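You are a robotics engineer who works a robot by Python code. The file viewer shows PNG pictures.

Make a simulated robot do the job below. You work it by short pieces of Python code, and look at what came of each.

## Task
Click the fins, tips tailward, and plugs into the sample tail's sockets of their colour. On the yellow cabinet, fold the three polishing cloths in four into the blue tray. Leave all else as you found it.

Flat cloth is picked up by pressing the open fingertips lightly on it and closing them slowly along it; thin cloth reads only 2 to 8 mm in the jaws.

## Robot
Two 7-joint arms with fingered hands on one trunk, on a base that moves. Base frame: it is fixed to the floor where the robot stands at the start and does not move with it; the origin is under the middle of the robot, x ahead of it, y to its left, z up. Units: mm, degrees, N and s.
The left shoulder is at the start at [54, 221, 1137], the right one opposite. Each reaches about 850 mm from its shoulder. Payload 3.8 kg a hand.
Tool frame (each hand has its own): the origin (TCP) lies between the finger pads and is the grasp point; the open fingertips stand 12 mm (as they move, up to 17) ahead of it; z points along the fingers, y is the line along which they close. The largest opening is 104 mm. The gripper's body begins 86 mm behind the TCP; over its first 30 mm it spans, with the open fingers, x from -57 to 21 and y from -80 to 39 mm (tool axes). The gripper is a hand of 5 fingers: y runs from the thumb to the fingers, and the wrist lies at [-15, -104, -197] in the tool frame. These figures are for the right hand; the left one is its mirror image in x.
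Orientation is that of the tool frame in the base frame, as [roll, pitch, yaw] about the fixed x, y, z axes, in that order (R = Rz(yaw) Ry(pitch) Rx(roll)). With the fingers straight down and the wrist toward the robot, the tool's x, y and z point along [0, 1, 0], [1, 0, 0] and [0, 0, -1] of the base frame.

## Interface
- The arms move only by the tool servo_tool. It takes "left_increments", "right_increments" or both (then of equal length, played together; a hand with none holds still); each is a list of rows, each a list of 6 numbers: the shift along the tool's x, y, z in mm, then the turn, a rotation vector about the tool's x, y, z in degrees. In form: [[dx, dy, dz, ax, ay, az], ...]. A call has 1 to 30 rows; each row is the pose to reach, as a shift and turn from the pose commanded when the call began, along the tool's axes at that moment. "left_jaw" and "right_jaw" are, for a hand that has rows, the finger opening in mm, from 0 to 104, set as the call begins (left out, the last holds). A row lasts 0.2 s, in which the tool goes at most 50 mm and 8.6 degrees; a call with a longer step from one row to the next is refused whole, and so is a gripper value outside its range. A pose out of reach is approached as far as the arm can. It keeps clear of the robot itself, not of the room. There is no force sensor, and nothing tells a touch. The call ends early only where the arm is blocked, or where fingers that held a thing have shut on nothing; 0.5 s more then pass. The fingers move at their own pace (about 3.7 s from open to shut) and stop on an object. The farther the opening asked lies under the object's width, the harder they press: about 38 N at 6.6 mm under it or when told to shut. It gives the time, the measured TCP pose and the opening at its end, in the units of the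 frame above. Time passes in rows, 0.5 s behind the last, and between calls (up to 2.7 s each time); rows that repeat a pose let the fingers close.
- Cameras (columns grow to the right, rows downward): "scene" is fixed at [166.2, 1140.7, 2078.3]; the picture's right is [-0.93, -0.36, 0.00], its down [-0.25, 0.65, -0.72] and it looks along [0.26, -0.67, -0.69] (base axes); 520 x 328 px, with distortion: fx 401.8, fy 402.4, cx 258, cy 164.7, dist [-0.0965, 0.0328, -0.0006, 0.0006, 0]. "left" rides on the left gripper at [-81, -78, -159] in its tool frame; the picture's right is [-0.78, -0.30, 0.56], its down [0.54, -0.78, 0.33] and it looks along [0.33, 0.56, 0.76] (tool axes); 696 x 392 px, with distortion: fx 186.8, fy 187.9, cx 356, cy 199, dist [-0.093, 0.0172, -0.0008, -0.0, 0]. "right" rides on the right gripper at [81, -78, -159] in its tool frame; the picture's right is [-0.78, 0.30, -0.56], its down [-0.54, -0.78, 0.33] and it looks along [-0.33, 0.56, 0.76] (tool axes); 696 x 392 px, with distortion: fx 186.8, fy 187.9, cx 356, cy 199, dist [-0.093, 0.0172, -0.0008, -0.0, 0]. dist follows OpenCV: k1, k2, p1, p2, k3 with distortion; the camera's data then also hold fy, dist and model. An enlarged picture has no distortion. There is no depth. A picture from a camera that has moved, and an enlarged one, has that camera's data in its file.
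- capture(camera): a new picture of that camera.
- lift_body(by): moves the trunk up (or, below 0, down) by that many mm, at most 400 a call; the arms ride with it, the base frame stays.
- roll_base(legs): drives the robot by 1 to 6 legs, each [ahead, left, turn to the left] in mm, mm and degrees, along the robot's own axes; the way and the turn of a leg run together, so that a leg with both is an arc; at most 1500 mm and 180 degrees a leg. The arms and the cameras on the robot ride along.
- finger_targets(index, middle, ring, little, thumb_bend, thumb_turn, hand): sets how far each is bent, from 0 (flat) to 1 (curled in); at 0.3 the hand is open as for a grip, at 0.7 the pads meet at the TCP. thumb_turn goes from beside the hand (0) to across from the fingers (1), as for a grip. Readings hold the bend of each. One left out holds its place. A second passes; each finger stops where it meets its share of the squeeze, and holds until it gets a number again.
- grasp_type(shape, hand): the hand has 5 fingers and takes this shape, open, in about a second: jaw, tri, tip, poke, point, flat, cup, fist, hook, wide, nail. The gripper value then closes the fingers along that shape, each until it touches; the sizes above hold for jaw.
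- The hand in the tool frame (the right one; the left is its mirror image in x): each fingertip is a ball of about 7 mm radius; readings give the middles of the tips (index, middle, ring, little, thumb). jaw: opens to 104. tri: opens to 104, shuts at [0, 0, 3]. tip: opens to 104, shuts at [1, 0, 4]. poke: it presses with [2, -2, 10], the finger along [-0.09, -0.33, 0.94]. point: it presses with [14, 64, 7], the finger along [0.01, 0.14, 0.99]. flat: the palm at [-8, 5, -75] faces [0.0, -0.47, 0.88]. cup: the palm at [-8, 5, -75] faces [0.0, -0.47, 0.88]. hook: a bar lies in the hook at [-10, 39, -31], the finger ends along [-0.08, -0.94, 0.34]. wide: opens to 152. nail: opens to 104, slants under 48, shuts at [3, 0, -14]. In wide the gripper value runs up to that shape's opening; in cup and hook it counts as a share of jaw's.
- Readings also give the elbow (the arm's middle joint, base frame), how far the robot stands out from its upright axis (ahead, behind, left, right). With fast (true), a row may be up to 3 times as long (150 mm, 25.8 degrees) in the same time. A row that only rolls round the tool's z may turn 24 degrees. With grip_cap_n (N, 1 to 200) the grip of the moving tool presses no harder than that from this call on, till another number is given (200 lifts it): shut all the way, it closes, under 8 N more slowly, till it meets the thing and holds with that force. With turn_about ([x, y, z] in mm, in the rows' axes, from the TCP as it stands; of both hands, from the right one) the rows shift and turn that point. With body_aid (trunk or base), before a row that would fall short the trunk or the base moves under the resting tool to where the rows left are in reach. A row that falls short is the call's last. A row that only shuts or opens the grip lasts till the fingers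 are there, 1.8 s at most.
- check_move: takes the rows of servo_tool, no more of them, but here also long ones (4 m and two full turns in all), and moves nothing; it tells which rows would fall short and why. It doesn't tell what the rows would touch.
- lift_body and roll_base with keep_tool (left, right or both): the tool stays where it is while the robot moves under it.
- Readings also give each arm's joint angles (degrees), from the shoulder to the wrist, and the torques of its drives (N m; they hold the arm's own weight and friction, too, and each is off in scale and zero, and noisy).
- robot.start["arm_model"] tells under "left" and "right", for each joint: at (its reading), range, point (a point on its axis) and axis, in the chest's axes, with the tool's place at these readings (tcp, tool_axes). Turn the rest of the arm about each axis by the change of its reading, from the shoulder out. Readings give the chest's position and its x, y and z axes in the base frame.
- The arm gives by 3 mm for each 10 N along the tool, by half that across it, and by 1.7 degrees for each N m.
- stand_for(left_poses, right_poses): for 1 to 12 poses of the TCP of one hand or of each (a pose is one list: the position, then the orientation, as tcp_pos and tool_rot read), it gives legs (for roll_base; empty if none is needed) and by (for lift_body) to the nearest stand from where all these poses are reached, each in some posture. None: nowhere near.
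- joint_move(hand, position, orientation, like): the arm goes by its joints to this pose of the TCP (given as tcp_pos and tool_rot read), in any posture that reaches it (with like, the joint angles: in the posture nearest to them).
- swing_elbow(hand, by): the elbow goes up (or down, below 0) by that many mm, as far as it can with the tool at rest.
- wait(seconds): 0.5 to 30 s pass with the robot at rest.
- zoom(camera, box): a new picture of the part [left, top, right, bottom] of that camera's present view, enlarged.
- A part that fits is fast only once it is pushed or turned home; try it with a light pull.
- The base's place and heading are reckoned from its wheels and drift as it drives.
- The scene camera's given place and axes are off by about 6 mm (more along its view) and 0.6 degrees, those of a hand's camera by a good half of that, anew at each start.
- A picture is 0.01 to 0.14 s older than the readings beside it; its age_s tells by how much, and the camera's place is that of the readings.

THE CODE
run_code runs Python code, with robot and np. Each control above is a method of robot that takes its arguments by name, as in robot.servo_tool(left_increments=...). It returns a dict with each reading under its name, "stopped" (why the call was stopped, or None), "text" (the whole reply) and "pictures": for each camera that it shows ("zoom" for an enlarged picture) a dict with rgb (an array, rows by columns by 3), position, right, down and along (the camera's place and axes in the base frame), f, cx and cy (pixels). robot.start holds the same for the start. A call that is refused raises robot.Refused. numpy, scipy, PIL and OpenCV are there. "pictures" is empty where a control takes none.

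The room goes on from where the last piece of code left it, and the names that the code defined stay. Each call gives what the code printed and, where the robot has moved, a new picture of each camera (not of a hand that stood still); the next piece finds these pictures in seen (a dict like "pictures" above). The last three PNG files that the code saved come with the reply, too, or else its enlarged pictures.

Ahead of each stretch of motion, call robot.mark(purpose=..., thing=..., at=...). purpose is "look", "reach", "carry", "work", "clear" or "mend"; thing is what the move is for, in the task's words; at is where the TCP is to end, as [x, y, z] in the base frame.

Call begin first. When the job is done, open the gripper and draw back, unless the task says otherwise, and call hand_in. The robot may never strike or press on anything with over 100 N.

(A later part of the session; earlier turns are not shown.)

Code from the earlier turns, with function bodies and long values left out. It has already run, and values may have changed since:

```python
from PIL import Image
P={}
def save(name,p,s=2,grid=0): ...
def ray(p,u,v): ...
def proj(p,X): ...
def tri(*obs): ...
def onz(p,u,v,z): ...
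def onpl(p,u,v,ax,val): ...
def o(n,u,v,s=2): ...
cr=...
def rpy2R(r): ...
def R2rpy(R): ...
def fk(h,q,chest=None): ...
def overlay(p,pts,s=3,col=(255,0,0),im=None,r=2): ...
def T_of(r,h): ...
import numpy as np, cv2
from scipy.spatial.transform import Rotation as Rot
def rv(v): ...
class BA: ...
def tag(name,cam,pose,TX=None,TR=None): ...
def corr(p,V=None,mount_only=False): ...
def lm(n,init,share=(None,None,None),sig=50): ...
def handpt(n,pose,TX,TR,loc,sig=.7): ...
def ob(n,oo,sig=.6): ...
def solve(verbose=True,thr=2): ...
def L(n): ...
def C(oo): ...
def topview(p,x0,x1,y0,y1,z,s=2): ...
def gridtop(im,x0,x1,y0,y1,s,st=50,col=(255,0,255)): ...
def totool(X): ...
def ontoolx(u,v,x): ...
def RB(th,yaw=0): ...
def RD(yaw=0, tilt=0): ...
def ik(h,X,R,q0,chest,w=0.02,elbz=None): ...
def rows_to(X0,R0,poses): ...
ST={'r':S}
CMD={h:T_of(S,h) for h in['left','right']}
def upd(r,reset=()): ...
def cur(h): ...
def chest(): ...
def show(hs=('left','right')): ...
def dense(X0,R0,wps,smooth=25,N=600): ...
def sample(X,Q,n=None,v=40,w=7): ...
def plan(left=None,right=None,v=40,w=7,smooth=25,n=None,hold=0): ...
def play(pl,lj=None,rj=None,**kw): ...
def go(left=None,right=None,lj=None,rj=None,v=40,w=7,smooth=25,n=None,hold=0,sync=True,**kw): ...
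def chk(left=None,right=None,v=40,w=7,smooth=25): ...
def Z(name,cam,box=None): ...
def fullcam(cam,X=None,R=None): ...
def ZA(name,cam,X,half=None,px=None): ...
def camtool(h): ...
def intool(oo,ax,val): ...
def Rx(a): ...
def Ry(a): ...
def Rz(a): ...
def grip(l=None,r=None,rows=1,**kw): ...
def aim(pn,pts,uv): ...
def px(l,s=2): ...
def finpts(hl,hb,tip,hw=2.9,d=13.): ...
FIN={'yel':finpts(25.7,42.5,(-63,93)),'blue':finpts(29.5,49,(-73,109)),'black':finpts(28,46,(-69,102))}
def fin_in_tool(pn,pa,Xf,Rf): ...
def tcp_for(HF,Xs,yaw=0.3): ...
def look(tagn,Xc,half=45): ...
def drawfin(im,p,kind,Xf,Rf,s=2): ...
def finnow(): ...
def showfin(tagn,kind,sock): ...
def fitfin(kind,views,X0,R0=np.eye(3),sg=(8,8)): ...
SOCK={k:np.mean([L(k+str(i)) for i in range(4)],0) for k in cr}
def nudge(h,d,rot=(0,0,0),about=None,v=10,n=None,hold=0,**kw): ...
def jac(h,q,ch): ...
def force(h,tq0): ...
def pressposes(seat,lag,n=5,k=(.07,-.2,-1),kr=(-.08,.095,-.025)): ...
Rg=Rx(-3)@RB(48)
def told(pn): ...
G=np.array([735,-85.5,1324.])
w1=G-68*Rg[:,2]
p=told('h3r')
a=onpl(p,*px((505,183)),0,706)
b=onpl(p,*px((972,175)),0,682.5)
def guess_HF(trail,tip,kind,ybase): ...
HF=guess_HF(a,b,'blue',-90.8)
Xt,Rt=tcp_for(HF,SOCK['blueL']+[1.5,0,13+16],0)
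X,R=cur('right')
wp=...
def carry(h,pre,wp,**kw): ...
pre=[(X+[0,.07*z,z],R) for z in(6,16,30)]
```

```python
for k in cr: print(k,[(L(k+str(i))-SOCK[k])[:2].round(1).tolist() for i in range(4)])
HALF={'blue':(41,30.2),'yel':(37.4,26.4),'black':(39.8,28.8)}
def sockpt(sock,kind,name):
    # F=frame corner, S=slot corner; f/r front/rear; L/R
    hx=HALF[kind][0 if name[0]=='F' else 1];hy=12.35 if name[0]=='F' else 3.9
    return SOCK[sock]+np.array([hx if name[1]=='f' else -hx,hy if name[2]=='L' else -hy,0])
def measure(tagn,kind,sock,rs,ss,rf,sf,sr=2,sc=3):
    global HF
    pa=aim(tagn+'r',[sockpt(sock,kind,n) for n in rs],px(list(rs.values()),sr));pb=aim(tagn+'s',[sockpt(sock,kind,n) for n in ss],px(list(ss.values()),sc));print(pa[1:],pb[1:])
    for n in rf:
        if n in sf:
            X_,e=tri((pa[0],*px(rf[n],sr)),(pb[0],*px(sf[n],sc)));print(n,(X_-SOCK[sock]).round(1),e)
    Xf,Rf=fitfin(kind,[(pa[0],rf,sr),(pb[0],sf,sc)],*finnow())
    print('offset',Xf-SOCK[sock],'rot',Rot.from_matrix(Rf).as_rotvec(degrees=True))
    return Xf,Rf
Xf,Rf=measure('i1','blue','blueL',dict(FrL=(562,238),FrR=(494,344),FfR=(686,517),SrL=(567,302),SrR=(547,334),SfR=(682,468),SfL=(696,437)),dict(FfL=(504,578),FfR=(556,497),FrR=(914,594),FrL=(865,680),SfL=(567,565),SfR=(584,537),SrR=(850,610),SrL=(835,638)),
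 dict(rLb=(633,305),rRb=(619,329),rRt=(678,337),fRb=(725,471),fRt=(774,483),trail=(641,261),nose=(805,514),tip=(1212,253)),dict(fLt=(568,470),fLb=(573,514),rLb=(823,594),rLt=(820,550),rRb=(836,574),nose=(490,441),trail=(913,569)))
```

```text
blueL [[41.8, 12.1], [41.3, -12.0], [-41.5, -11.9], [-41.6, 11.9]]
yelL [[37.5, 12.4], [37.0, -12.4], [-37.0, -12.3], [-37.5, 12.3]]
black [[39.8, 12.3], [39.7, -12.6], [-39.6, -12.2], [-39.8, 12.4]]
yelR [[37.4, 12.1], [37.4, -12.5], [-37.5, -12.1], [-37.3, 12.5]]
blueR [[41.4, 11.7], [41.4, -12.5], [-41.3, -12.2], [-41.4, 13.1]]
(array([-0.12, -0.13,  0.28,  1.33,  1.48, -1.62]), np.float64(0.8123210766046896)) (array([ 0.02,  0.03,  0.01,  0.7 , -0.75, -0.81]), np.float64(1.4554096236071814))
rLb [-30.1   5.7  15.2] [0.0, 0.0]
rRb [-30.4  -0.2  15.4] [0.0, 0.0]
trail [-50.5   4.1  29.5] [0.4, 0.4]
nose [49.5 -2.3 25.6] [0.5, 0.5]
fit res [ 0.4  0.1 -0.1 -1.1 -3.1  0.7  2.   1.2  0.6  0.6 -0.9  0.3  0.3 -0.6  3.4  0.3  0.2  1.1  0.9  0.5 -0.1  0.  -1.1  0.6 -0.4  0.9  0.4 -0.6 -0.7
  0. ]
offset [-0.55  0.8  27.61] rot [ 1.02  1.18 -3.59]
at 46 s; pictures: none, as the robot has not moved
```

```python
def align(Xf,Rf,sock,h=15,n=3):
    rot=-Rot.from_matrix(Rf).as_rotvec(degrees=True);d=SOCK[sock]+[0,0,h]-Xf
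    Xn=finnow()[0];m0,R0=cur('right');exp=Xn+rv(rot)@(m0-Xn)+d
    nudge('right',d,rot,Xn+CMD['right'][0]-m0,n=n);print('pos err',cur('right')[0]-exp,'rot err',Rot.from_matrix(cur('right')[1]@(rv(rot)@R0).T).as_rotvec(degrees=True))
align(Xf,Rf,'blueL');show(['right']);TQ0=np.array(ST['r']['right_joint torques'])
look('i2',SOCK['blueL']+[-5,0,5],38);save('a',P['i2r'],2);save('b',P['i2s'],3)
```

```text
pos err [ 1.24  0.2  -0.55] rot err [-0.03 -0.16  0.09]
t 46.7 stopped None base [53.7, -2.7, 0.0] chest [30.8, 0.0, 1295.4] [0.9997, 0.0006, -0.0234]
right [647.0, 257.2, 1026.7] [-179.7, 43.1, -175.6] open 0.0 tri q [74.2, -14.9, -83.2, 43.2, 61.2, -31.8, -46.0] elb [334.1, -117.0, 1217.1] 
   cmd-meas [ 0.7 -1.4 -1. ] [-0.1 -0.2 -0.1] tq [21.03, -2.71, 6.02, 2.51, 0.15, 0.87, 0.02]
at 47 s; pictures: scene, right, a.png, b.png
```

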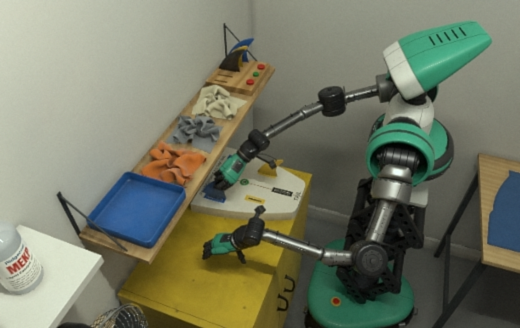

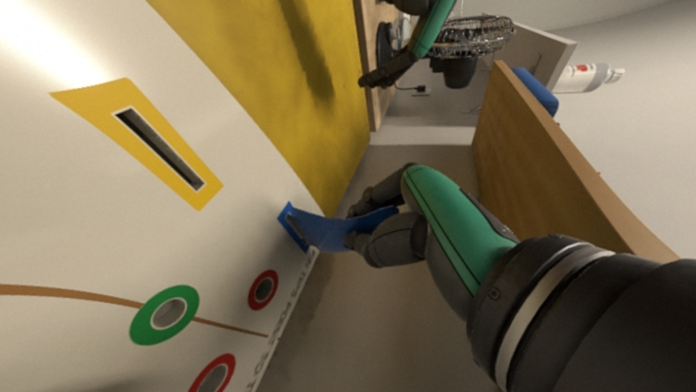

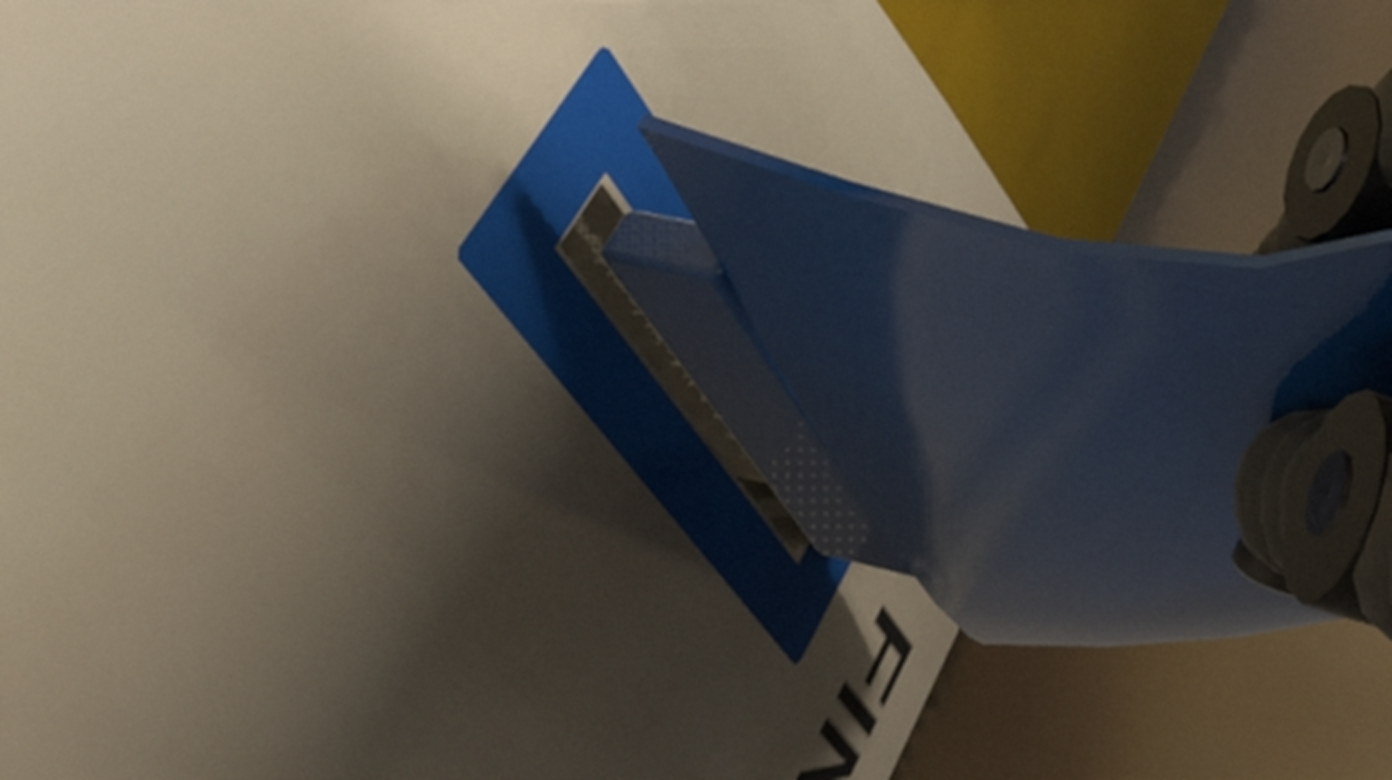

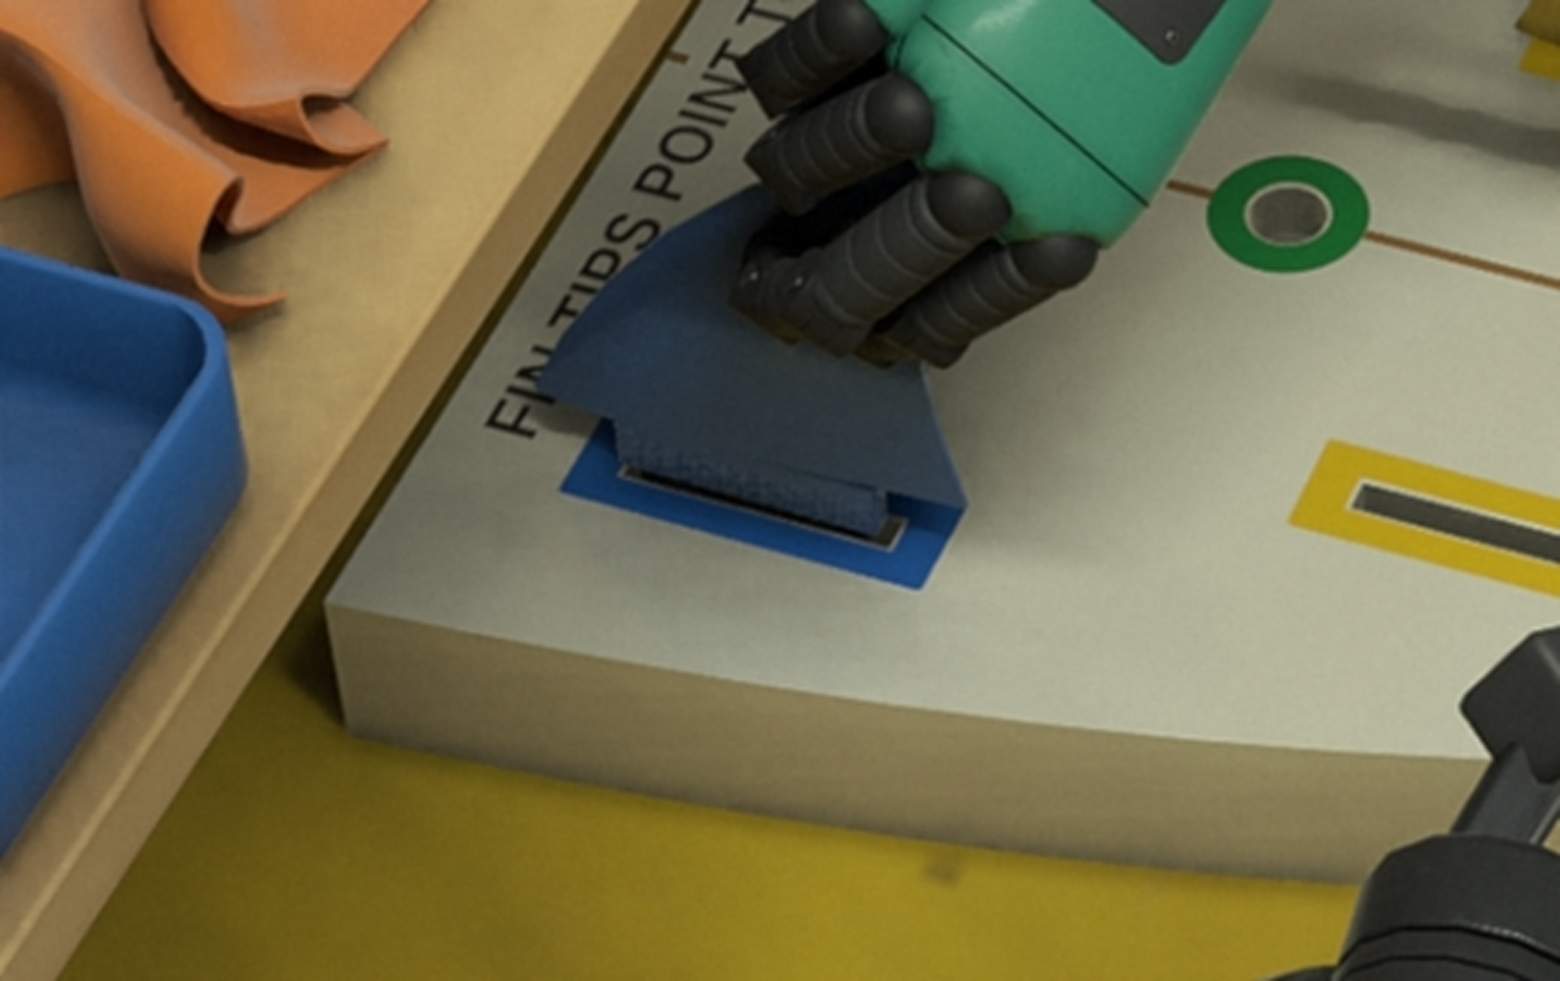

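```python
Xf,Rf=measure('i2','blue','blueL',dict(FrL=(605,44),FrR=(456,255),FfR=(797,664),SrL=(606,178),SrR=(559,245),SfR=(799,560)),dict(FfL=(559,491),FrR=(968,508),FrL=(921,590),SfL=(622,475),SrR=(905,521),SrL=(890,548)),
 dict(rLb=(631,210),rRb=(603,253),fRb=(820,552),fRt=(917,577),trail=(646,122),nose=(980,642)),dict(fLt=(611,419),fLb=(617,461),rLb=(876,535),rLt=(872,492),rRb=(888,515),nose=(535,391),trail=(966,506)))
```

```text
(array([-0.36, -0.13,  0.12,  2.52,  3.3 , -2.64]), np.float64(2.006554324185018)) (array([ 0.03,  0.01,  0.01,  0.6 , -0.6 , -0.68]), np.float64(1.8539867135984878))
rLb [-27.3   3.1   2. ] [0.0, 0.0]
rRb [-27.8  -2.4   2.6] [0.1, 0.1]
trail [-47.6   0.1  16. ] [0.1, 0.1]
nose [52.3 -0.1 14.4] [0.0, 0.0]
fit res [ 1.6 -1.  -0.8  1.4  0.6  0.9  0.5  1.5 -0.8  0.3  0.2 -1.5  2.5  2.9  2.4  2.8 -0.1  0.2 -0.3  0.8 -0.7  0.9  0.4  0.4 -0.4  0.3]
offset [ 2.2   0.27 14.92] rot [0.82 0.49 0.07]
at 47 s; pictures: none, as the robot has not moved
```

```python
robot.mark(purpose='work',thing='blue fin',at=[645,257,1012])
X,R=CMD['right'];m0=cur('right')[0];X=X+[-2.2,-.2,0];R=rv(np.array([-.3,-.3,0]))@R
play({'right':[(X+[0,0,z],R) for z in(0,-1.5,-5,-10,-14)]});show(['right']);print(cur('right')[0]-m0,force('right',TQ0))
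look('i3',SOCK['blueL']+[-5,0,5],38);save('a',P['i3r'],2)
```

```text
t 48.0 stopped None base [53.7, -2.7, 0.0] chest [30.8, 0.0, 1295.4] [0.9997, 0.0006, -0.0234]
right [644.5, 256.7, 1013.3] [-179.3, 43.4, -175.3] open 0.0 tri q [72.9, -15.0, -83.9, 43.0, 59.6, -30.7, -45.2] elb [332.0, -116.9, 1211.1] 
   cmd-meas [ 1.  -1.1 -1.6] [-0.1 -0.2 -0.1] tq [21.09, -2.8, 5.89, 2.61, 0.12, 0.94, 0.06]
[ -2.5  -0.5 -13.4] [-0.04 -0.52  0.22 -0.01  0.07  0.11]
at 48 s; pictures: scene, right, a.png
```

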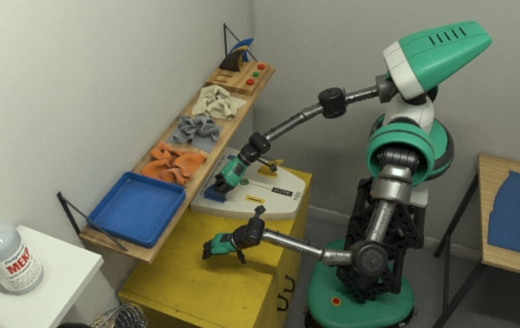

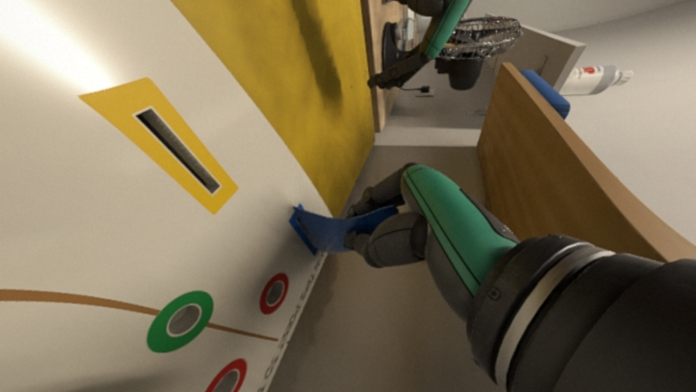

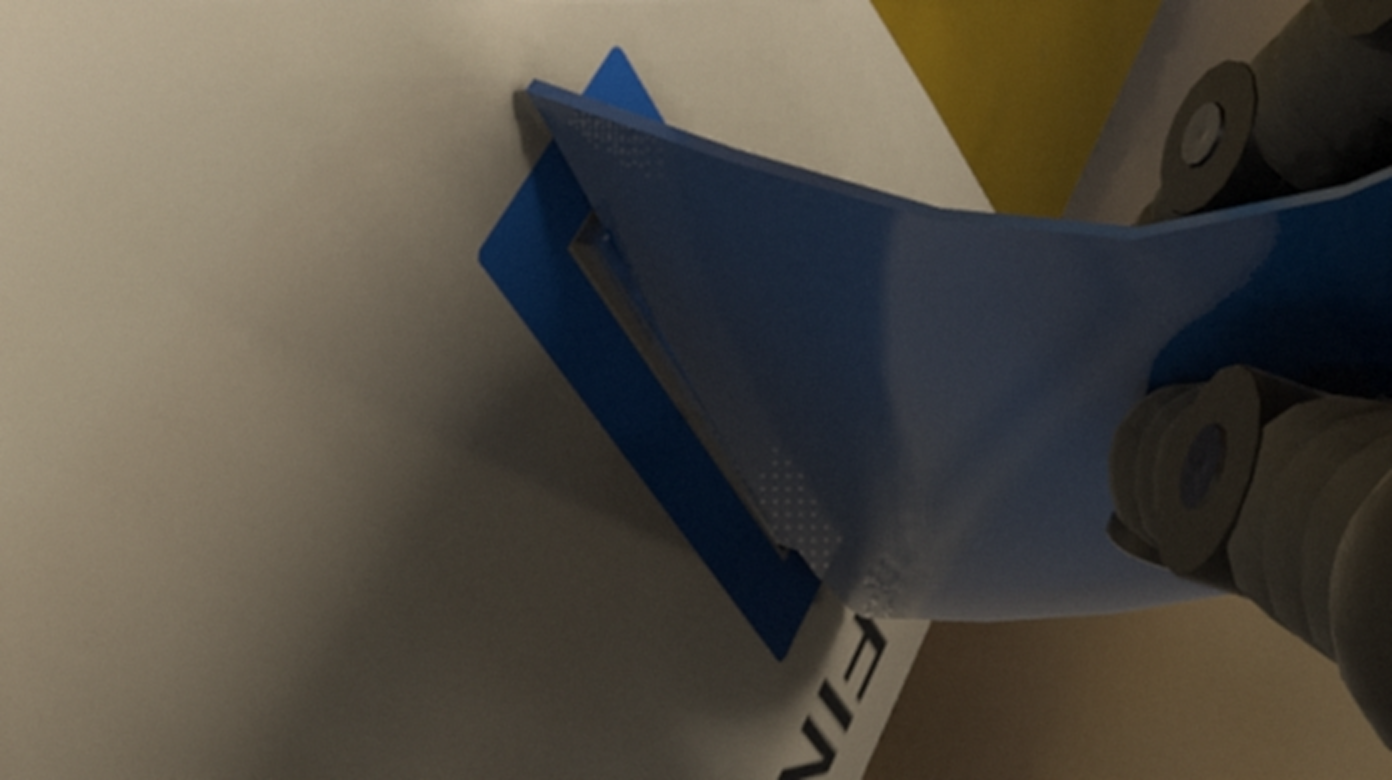

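```python
seat=(CMD['right'][0]+[0,0,-1],CMD['right'][1]);off0=CMD['right'][0]-cur('right')[0];m0=cur('right')
play({'right':pressposes(seat,20,5,(.1,-.1,-1),(-.05,.1,0))});show(['right']);print(cur('right')[0]-m0[0],Rot.from_matrix(cur('right')[1]@m0[1].T).as_rotvec(degrees=True),force('right',TQ0))
look('i4',SOCK['blueL']+[-5,0,5],38);save('a',P['i4r'],2);save('b',P['i4s'],2)
```

```text
t 49.4 stopped None base [53.7, -2.7, 0.0] chest [27.4, -2.0, 1295.4] [0.9998, 0.0006, -0.0202]
right [644.8, 257.2, 1008.8] [-179.2, 42.4, -175.1] open 0.0 tri q [72.4, -17.7, -82.5, 37.7, 63.4, -30.6, -50.7] elb [327.0, -105.0, 1211.1] 
   cmd-meas [  2.7  -3.6 -18.1] [-1.   0.8 -0.2] tq [-1.04, 0.73, -3.25, -0.89, 1.1, -2.39, 0.72]
[ 0.3  0.5 -4.5] [-0.16  0.99  0.13] [ -6.62 -13.85  40.98  -0.34   0.72   0.55]
at 49 s; pictures: scene, right, a.png, b.png
```

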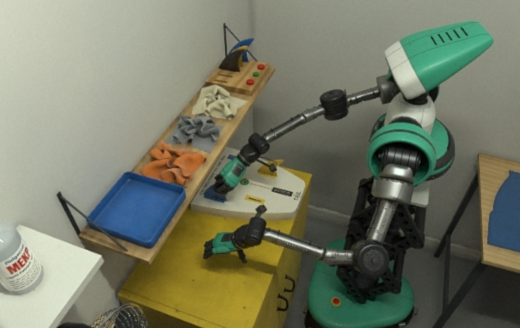

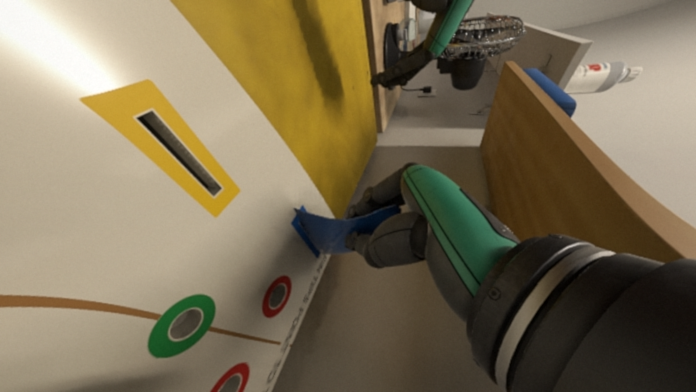

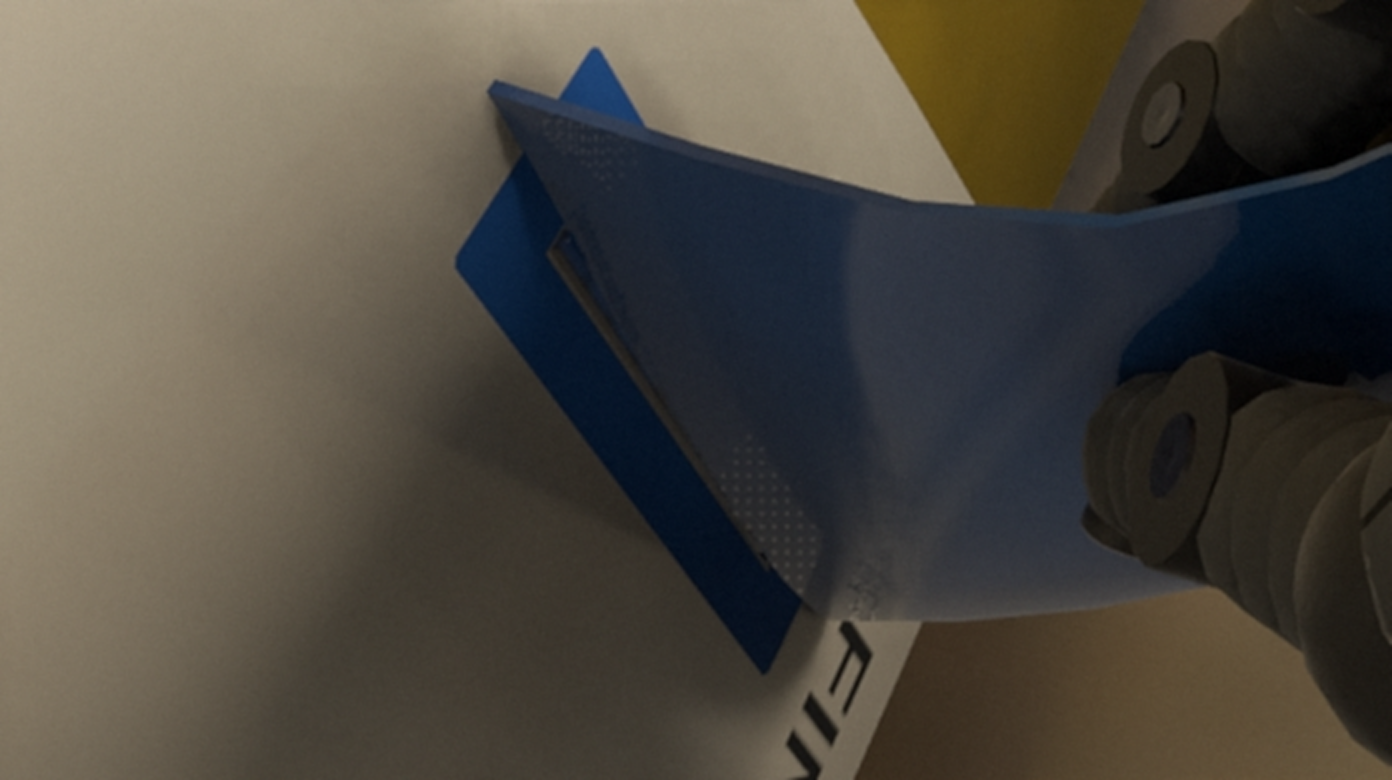

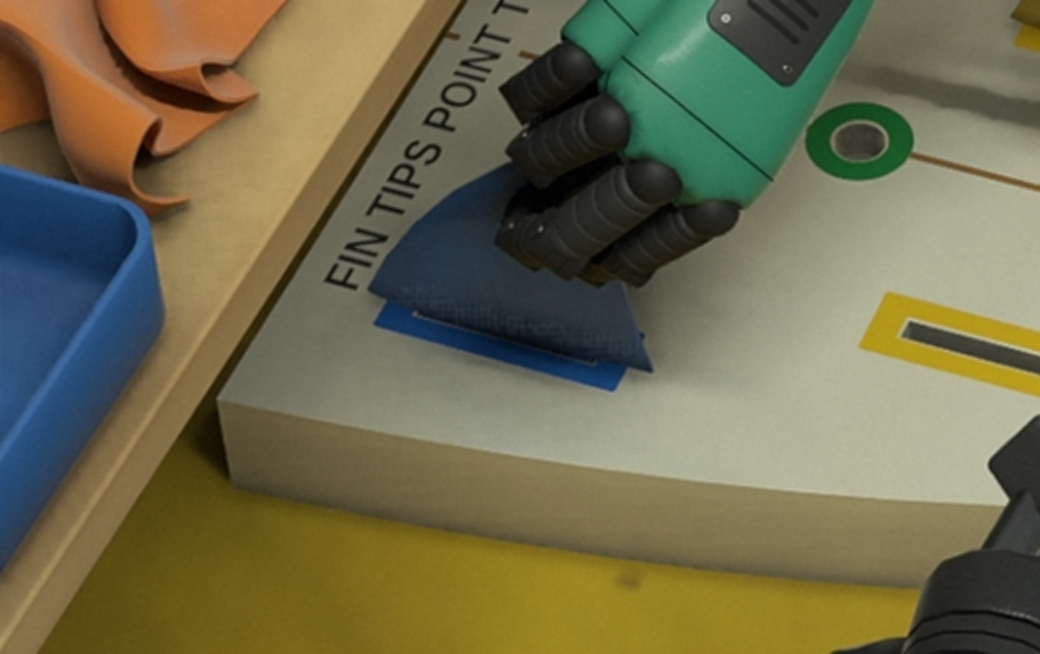

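```python
def pull(up=5.5,n=4):
    X,R=cur('right');go(right=[(X+off0+[0,0,up],rv(np.array([0,.2,0]))@R)],n=n,sync=False)
    print('moved',cur('right')[0]-X,'lag',CMD['right'][0]-cur('right')[0]-off0,'F',force('right',TQ0))
pull(5.5)
look('i5',SOCK['blueL']+[-5,0,5],38)
def side(a,b,box,s=2.5,fn='a.png'):
    Image.fromarray(np.hstack([cv2.resize(P[k]['rgb'][box[1]:box[3],box[0]:box[2]],None,fx=s,fy=s,interpolation=cv2.INTER_CUBIC) for k in(a,b)])).save(fn)
side('i4r','i5r',[200,10,480,350])
```

```text
moved [ 0.2 -0.5  3.9] lag [-0.2  0.5  1.6] F [ 2.38  0.59 -4.63  0.01  0.19  0.26]
at 51 s; pictures: scene, right, a.png
```

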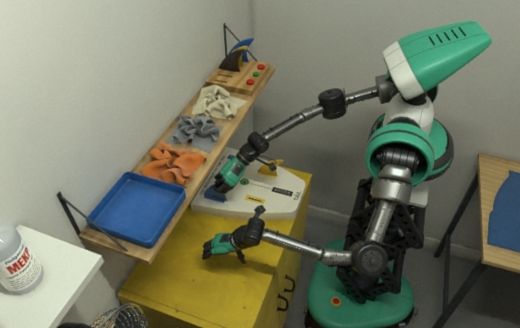

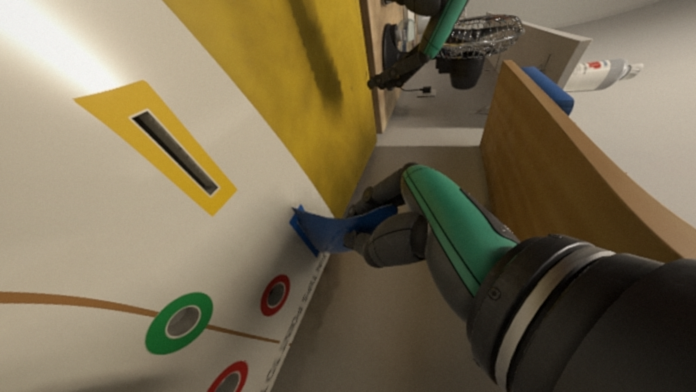

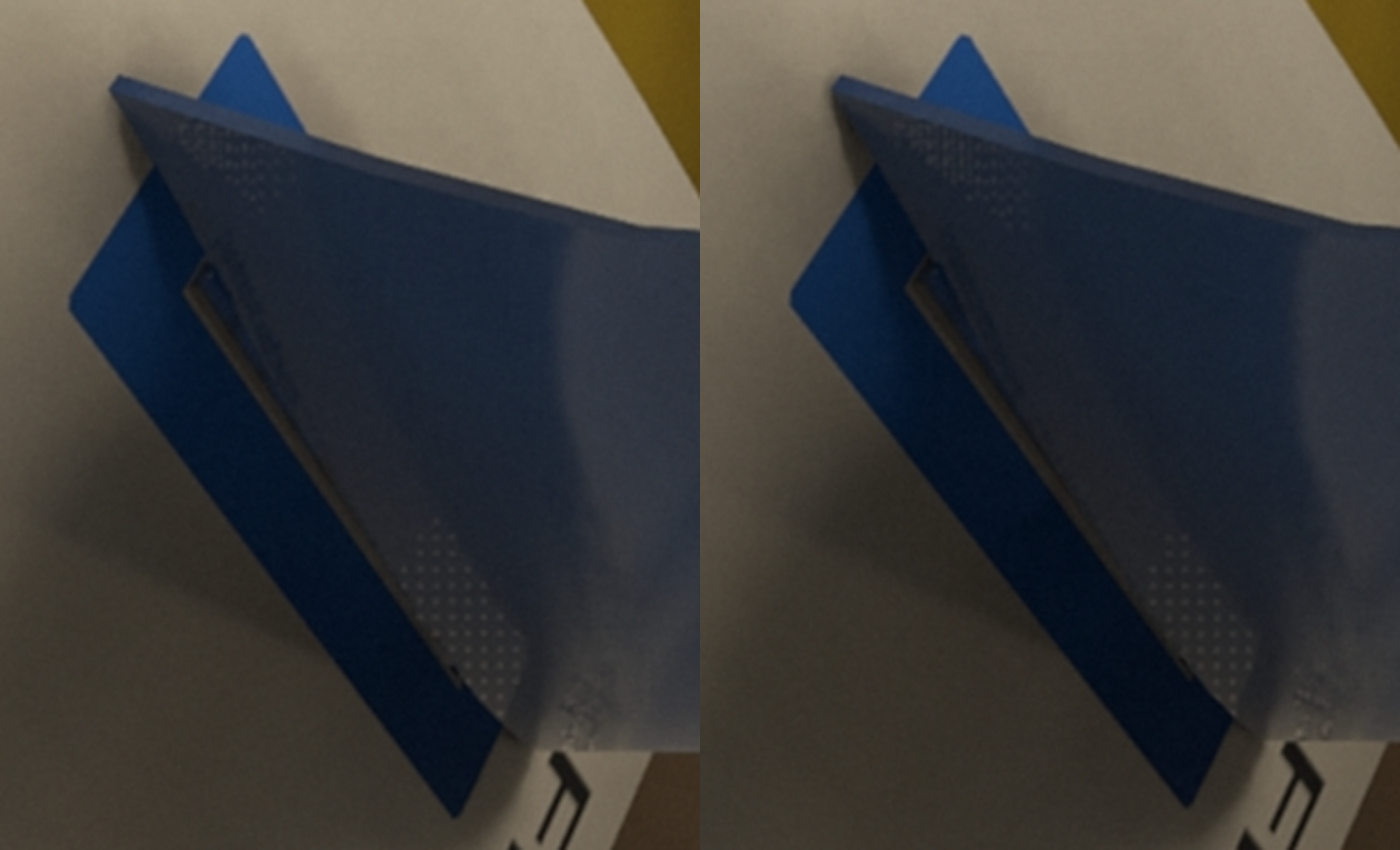

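```python
def letgo(thing,op=20,dz=-2.5):
    X,R=CMD['right'];robot.mark(purpose='clear',thing=thing,at=[float(a) for a in (X-90*R[:,2]).round()])
    go(right=[X+[0,0,dz]],rj=op,n=1,hold=2,sync=False)
letgo('blue fin')
X,R=cur('right')
robot.mark(purpose='reach',thing='black fin',at=[738,-127,1318])
Rg=Rx(-3)@RB(50);G=np.array([738,-127,1318.]);pre=G-95*Rg[:,2];pre[1]=-130
go(right=[(X-95*R[:,2],R),([510,170,1150],R),([500,-20,1310],Rg),([610,-126,1420],Rg),(pre,Rg)],smooth=18)
Z('j1r','right',[250,170,420,330]);p=told('j1r');print(cur('right')[0])
im=overlay(p,[[686.5,-132.3,1359.8],[708.5,-132.9,1262.2],[713,-175.3,1262.1]],2);Image.fromarray(im).save('a.png')
save('b',ZA('j1s','scene',[580,180,980],130),2)
```

```text
[ 678.  -128.7 1392. ]
at 56 s; pictures: scene, right, a.png, b.png
```

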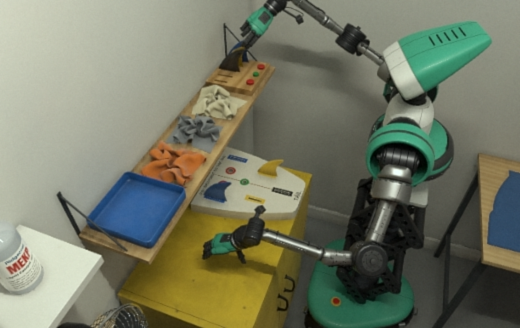

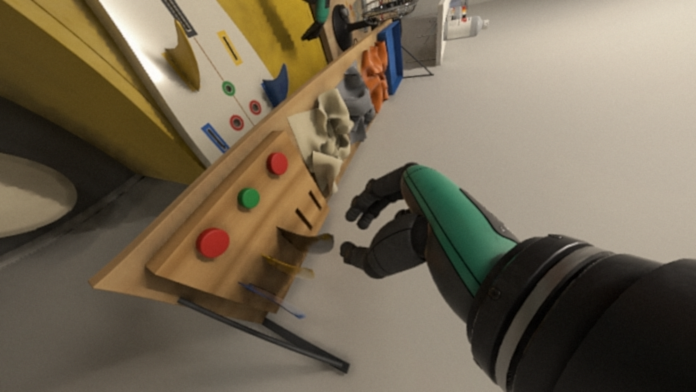

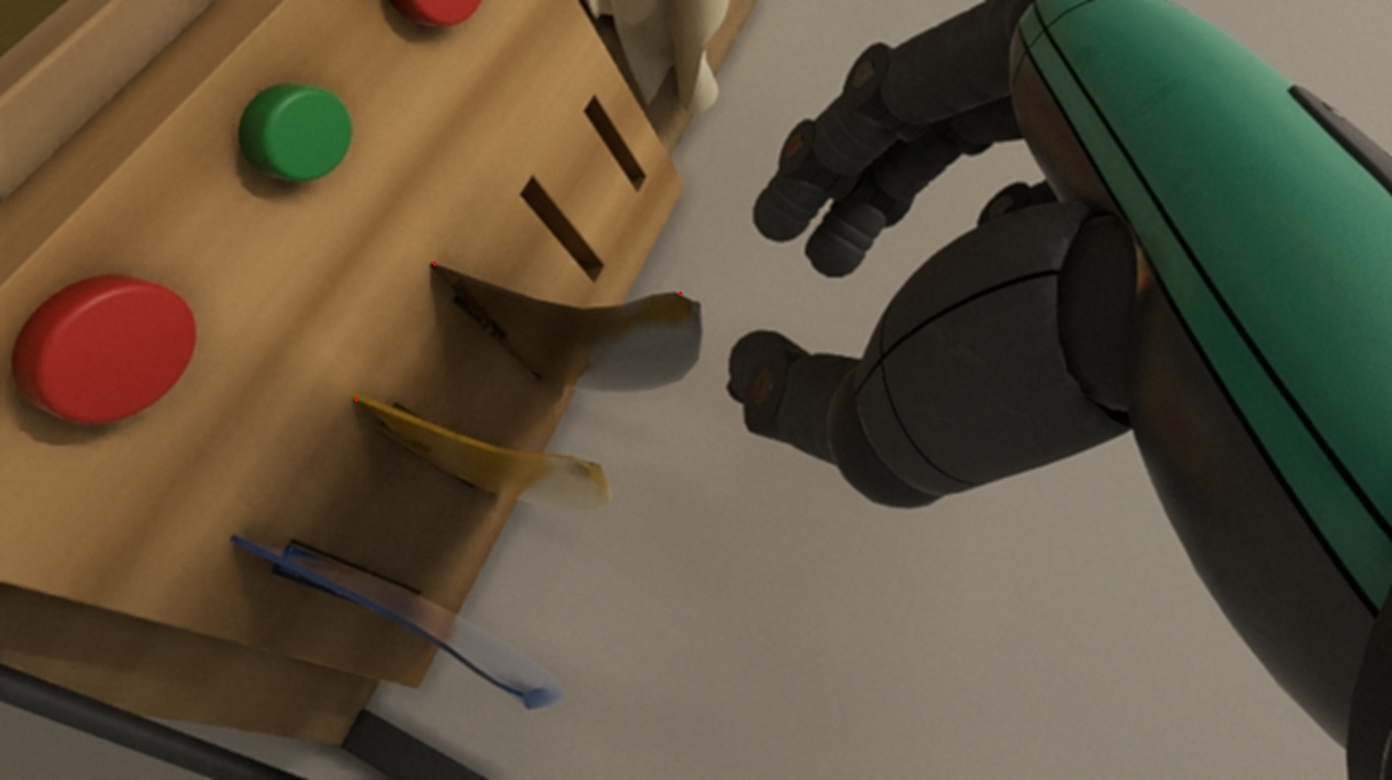

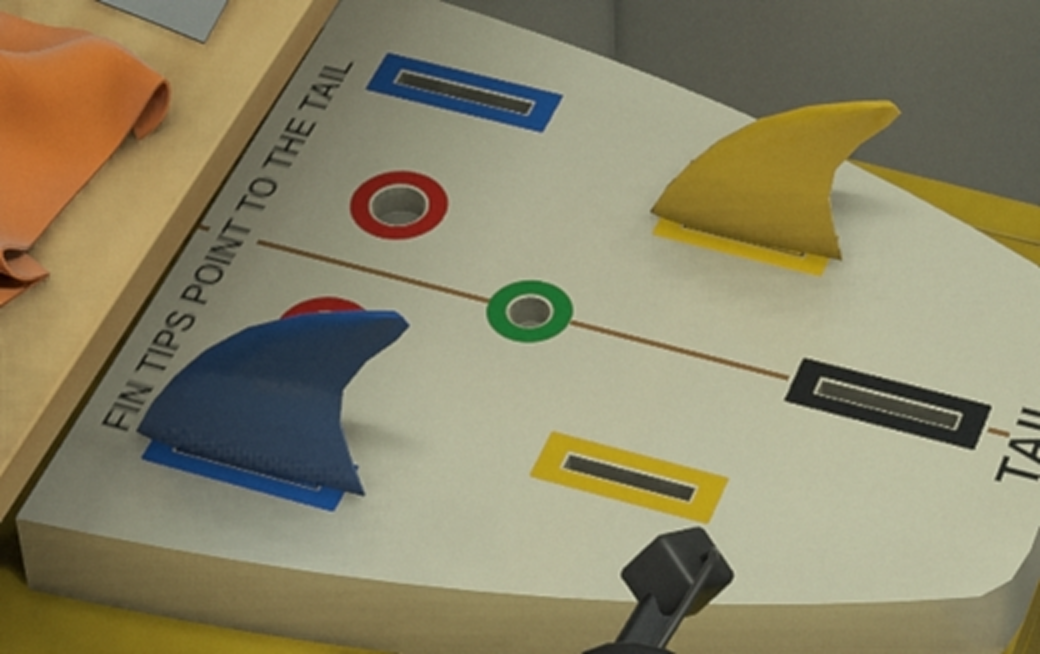

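```python
w1=G-62*Rg[:,2];w1[1]=-130
go(right=[(w1,Rg),(G,Rg)],v=20,smooth=6)
grip(r=0);show(['right']);print(ST['r']['right_fingertips'])
save('b',Z('j3r','right',[250,170,420,330]),2)
```

```text
t 59.8 stopped None base [53.7, -2.7, 0.0] chest [31.1, -0.0, 1294.7] [0.9997, 0.0007, -0.0237]
right [738.0, -127.0, 1318.3] [-175.8, 40.2, -177.6] open 0.0 tri q [97.1, 24.9, -60.6, 52.7, 91.6, -71.2, -77.9] elb [344.0, -321.0, 1335.9] 
   cmd-meas [-0.   0.  -0.3] [0.2 0.3 0.3] tq [23.13, 0.32, 6.27, 1.96, 0.48, 0.75, 0.05]
[[10.0, 5.0, 3.7], [-8.6, 5.5, 3.5], [-24.4, -7.2, -60.9], [-36.1, -8.3, -66.0], [-0.5, -8.2, 2.5]]
at 60 s; pictures: scene, right, b.png
```

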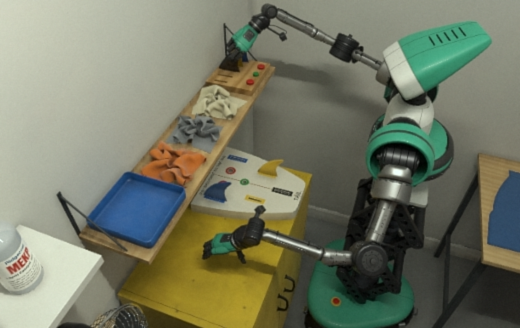

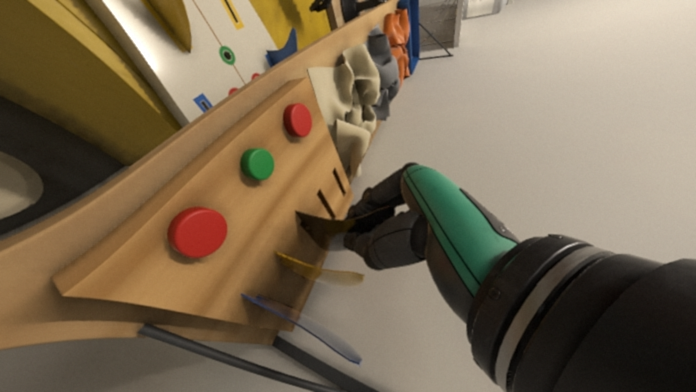

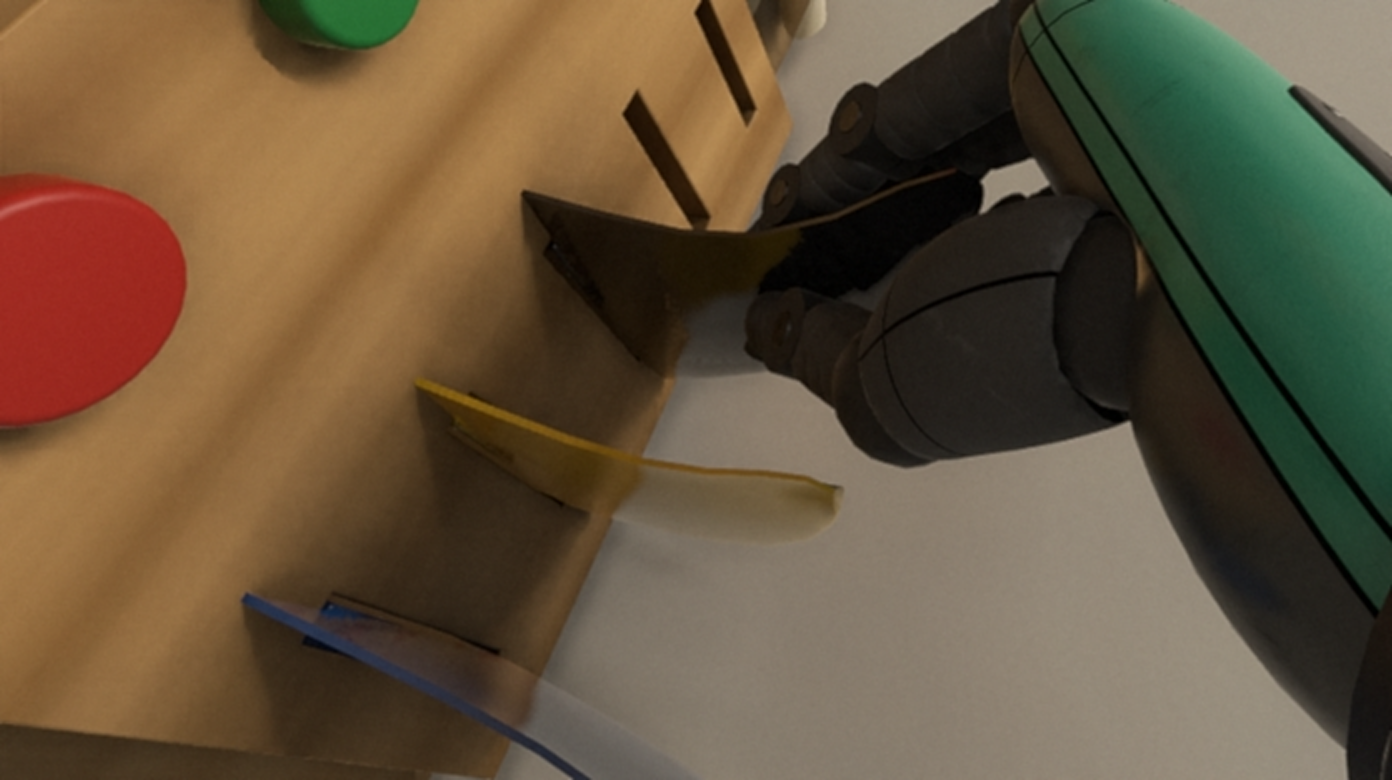

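```python
FIN['black']=finpts(28,46.7,(-69.5,99),2.8)
p=told('j3r');a=onpl(p,*px((524,191)),0,708.7);b=onpl(p,*px((957,170)),0,686);print(a,b)
HF=guess_HF(a,b,'black',-132.6);print(HF[0])
Xt,Rt=tcp_for(HF,SOCK['black']+[2.5,0,13+14],0);print(Xt,R2rpy(Rt))
X,R=cur('right');CMD['right']=(X,R)
robot.mark(purpose='carry',thing='black fin',at=[421,142,1004])
pre=[(X+[0,.07*z,z],R) for z in(6,16,30)]
carry('right',pre,[([700,-118,1372],R),([525,-70,1360],R),([440,90,1200],Rt),([420,141,1090],Rt),(Xt,Rt)],smooth=18)
show(['right'])
look('k1',SOCK['black']+[-20,0,38],72);showfin('k1','black','black')
```

```text
[ 708.7 -131.3 1261.8] [ 686.  -123.7 1358.9]
yaw,lean -1.5949574596789302 -4.031140345643904
[23.32 -2.34 54.46]
[ 422.26  143.16 1031.06] [ 178.92   40.25 -179.42]
t 64.5 stopped None base [53.7, -2.7, 0.0] chest [31.1, 0.1, 1294.3] [0.9997, 0.0006, -0.0238]
right [420.8, 144.0, 1032.6] [178.7, 40.0, -179.3] open 0.0 tri q [72.5, 20.2, -93.4, 120.0, 24.9, -58.4, 8.4] elb [339.1, -293.9, 1200.1] 
   cmd-meas [ 1.5 -0.8 -1.5] [-0.2 -0.3 -0.3] tq [15.28, -1.06, 8.38, 2.73, -0.46, 0.56, 0.05]
at 65 s; pictures: scene, right, a.png, b.png
```

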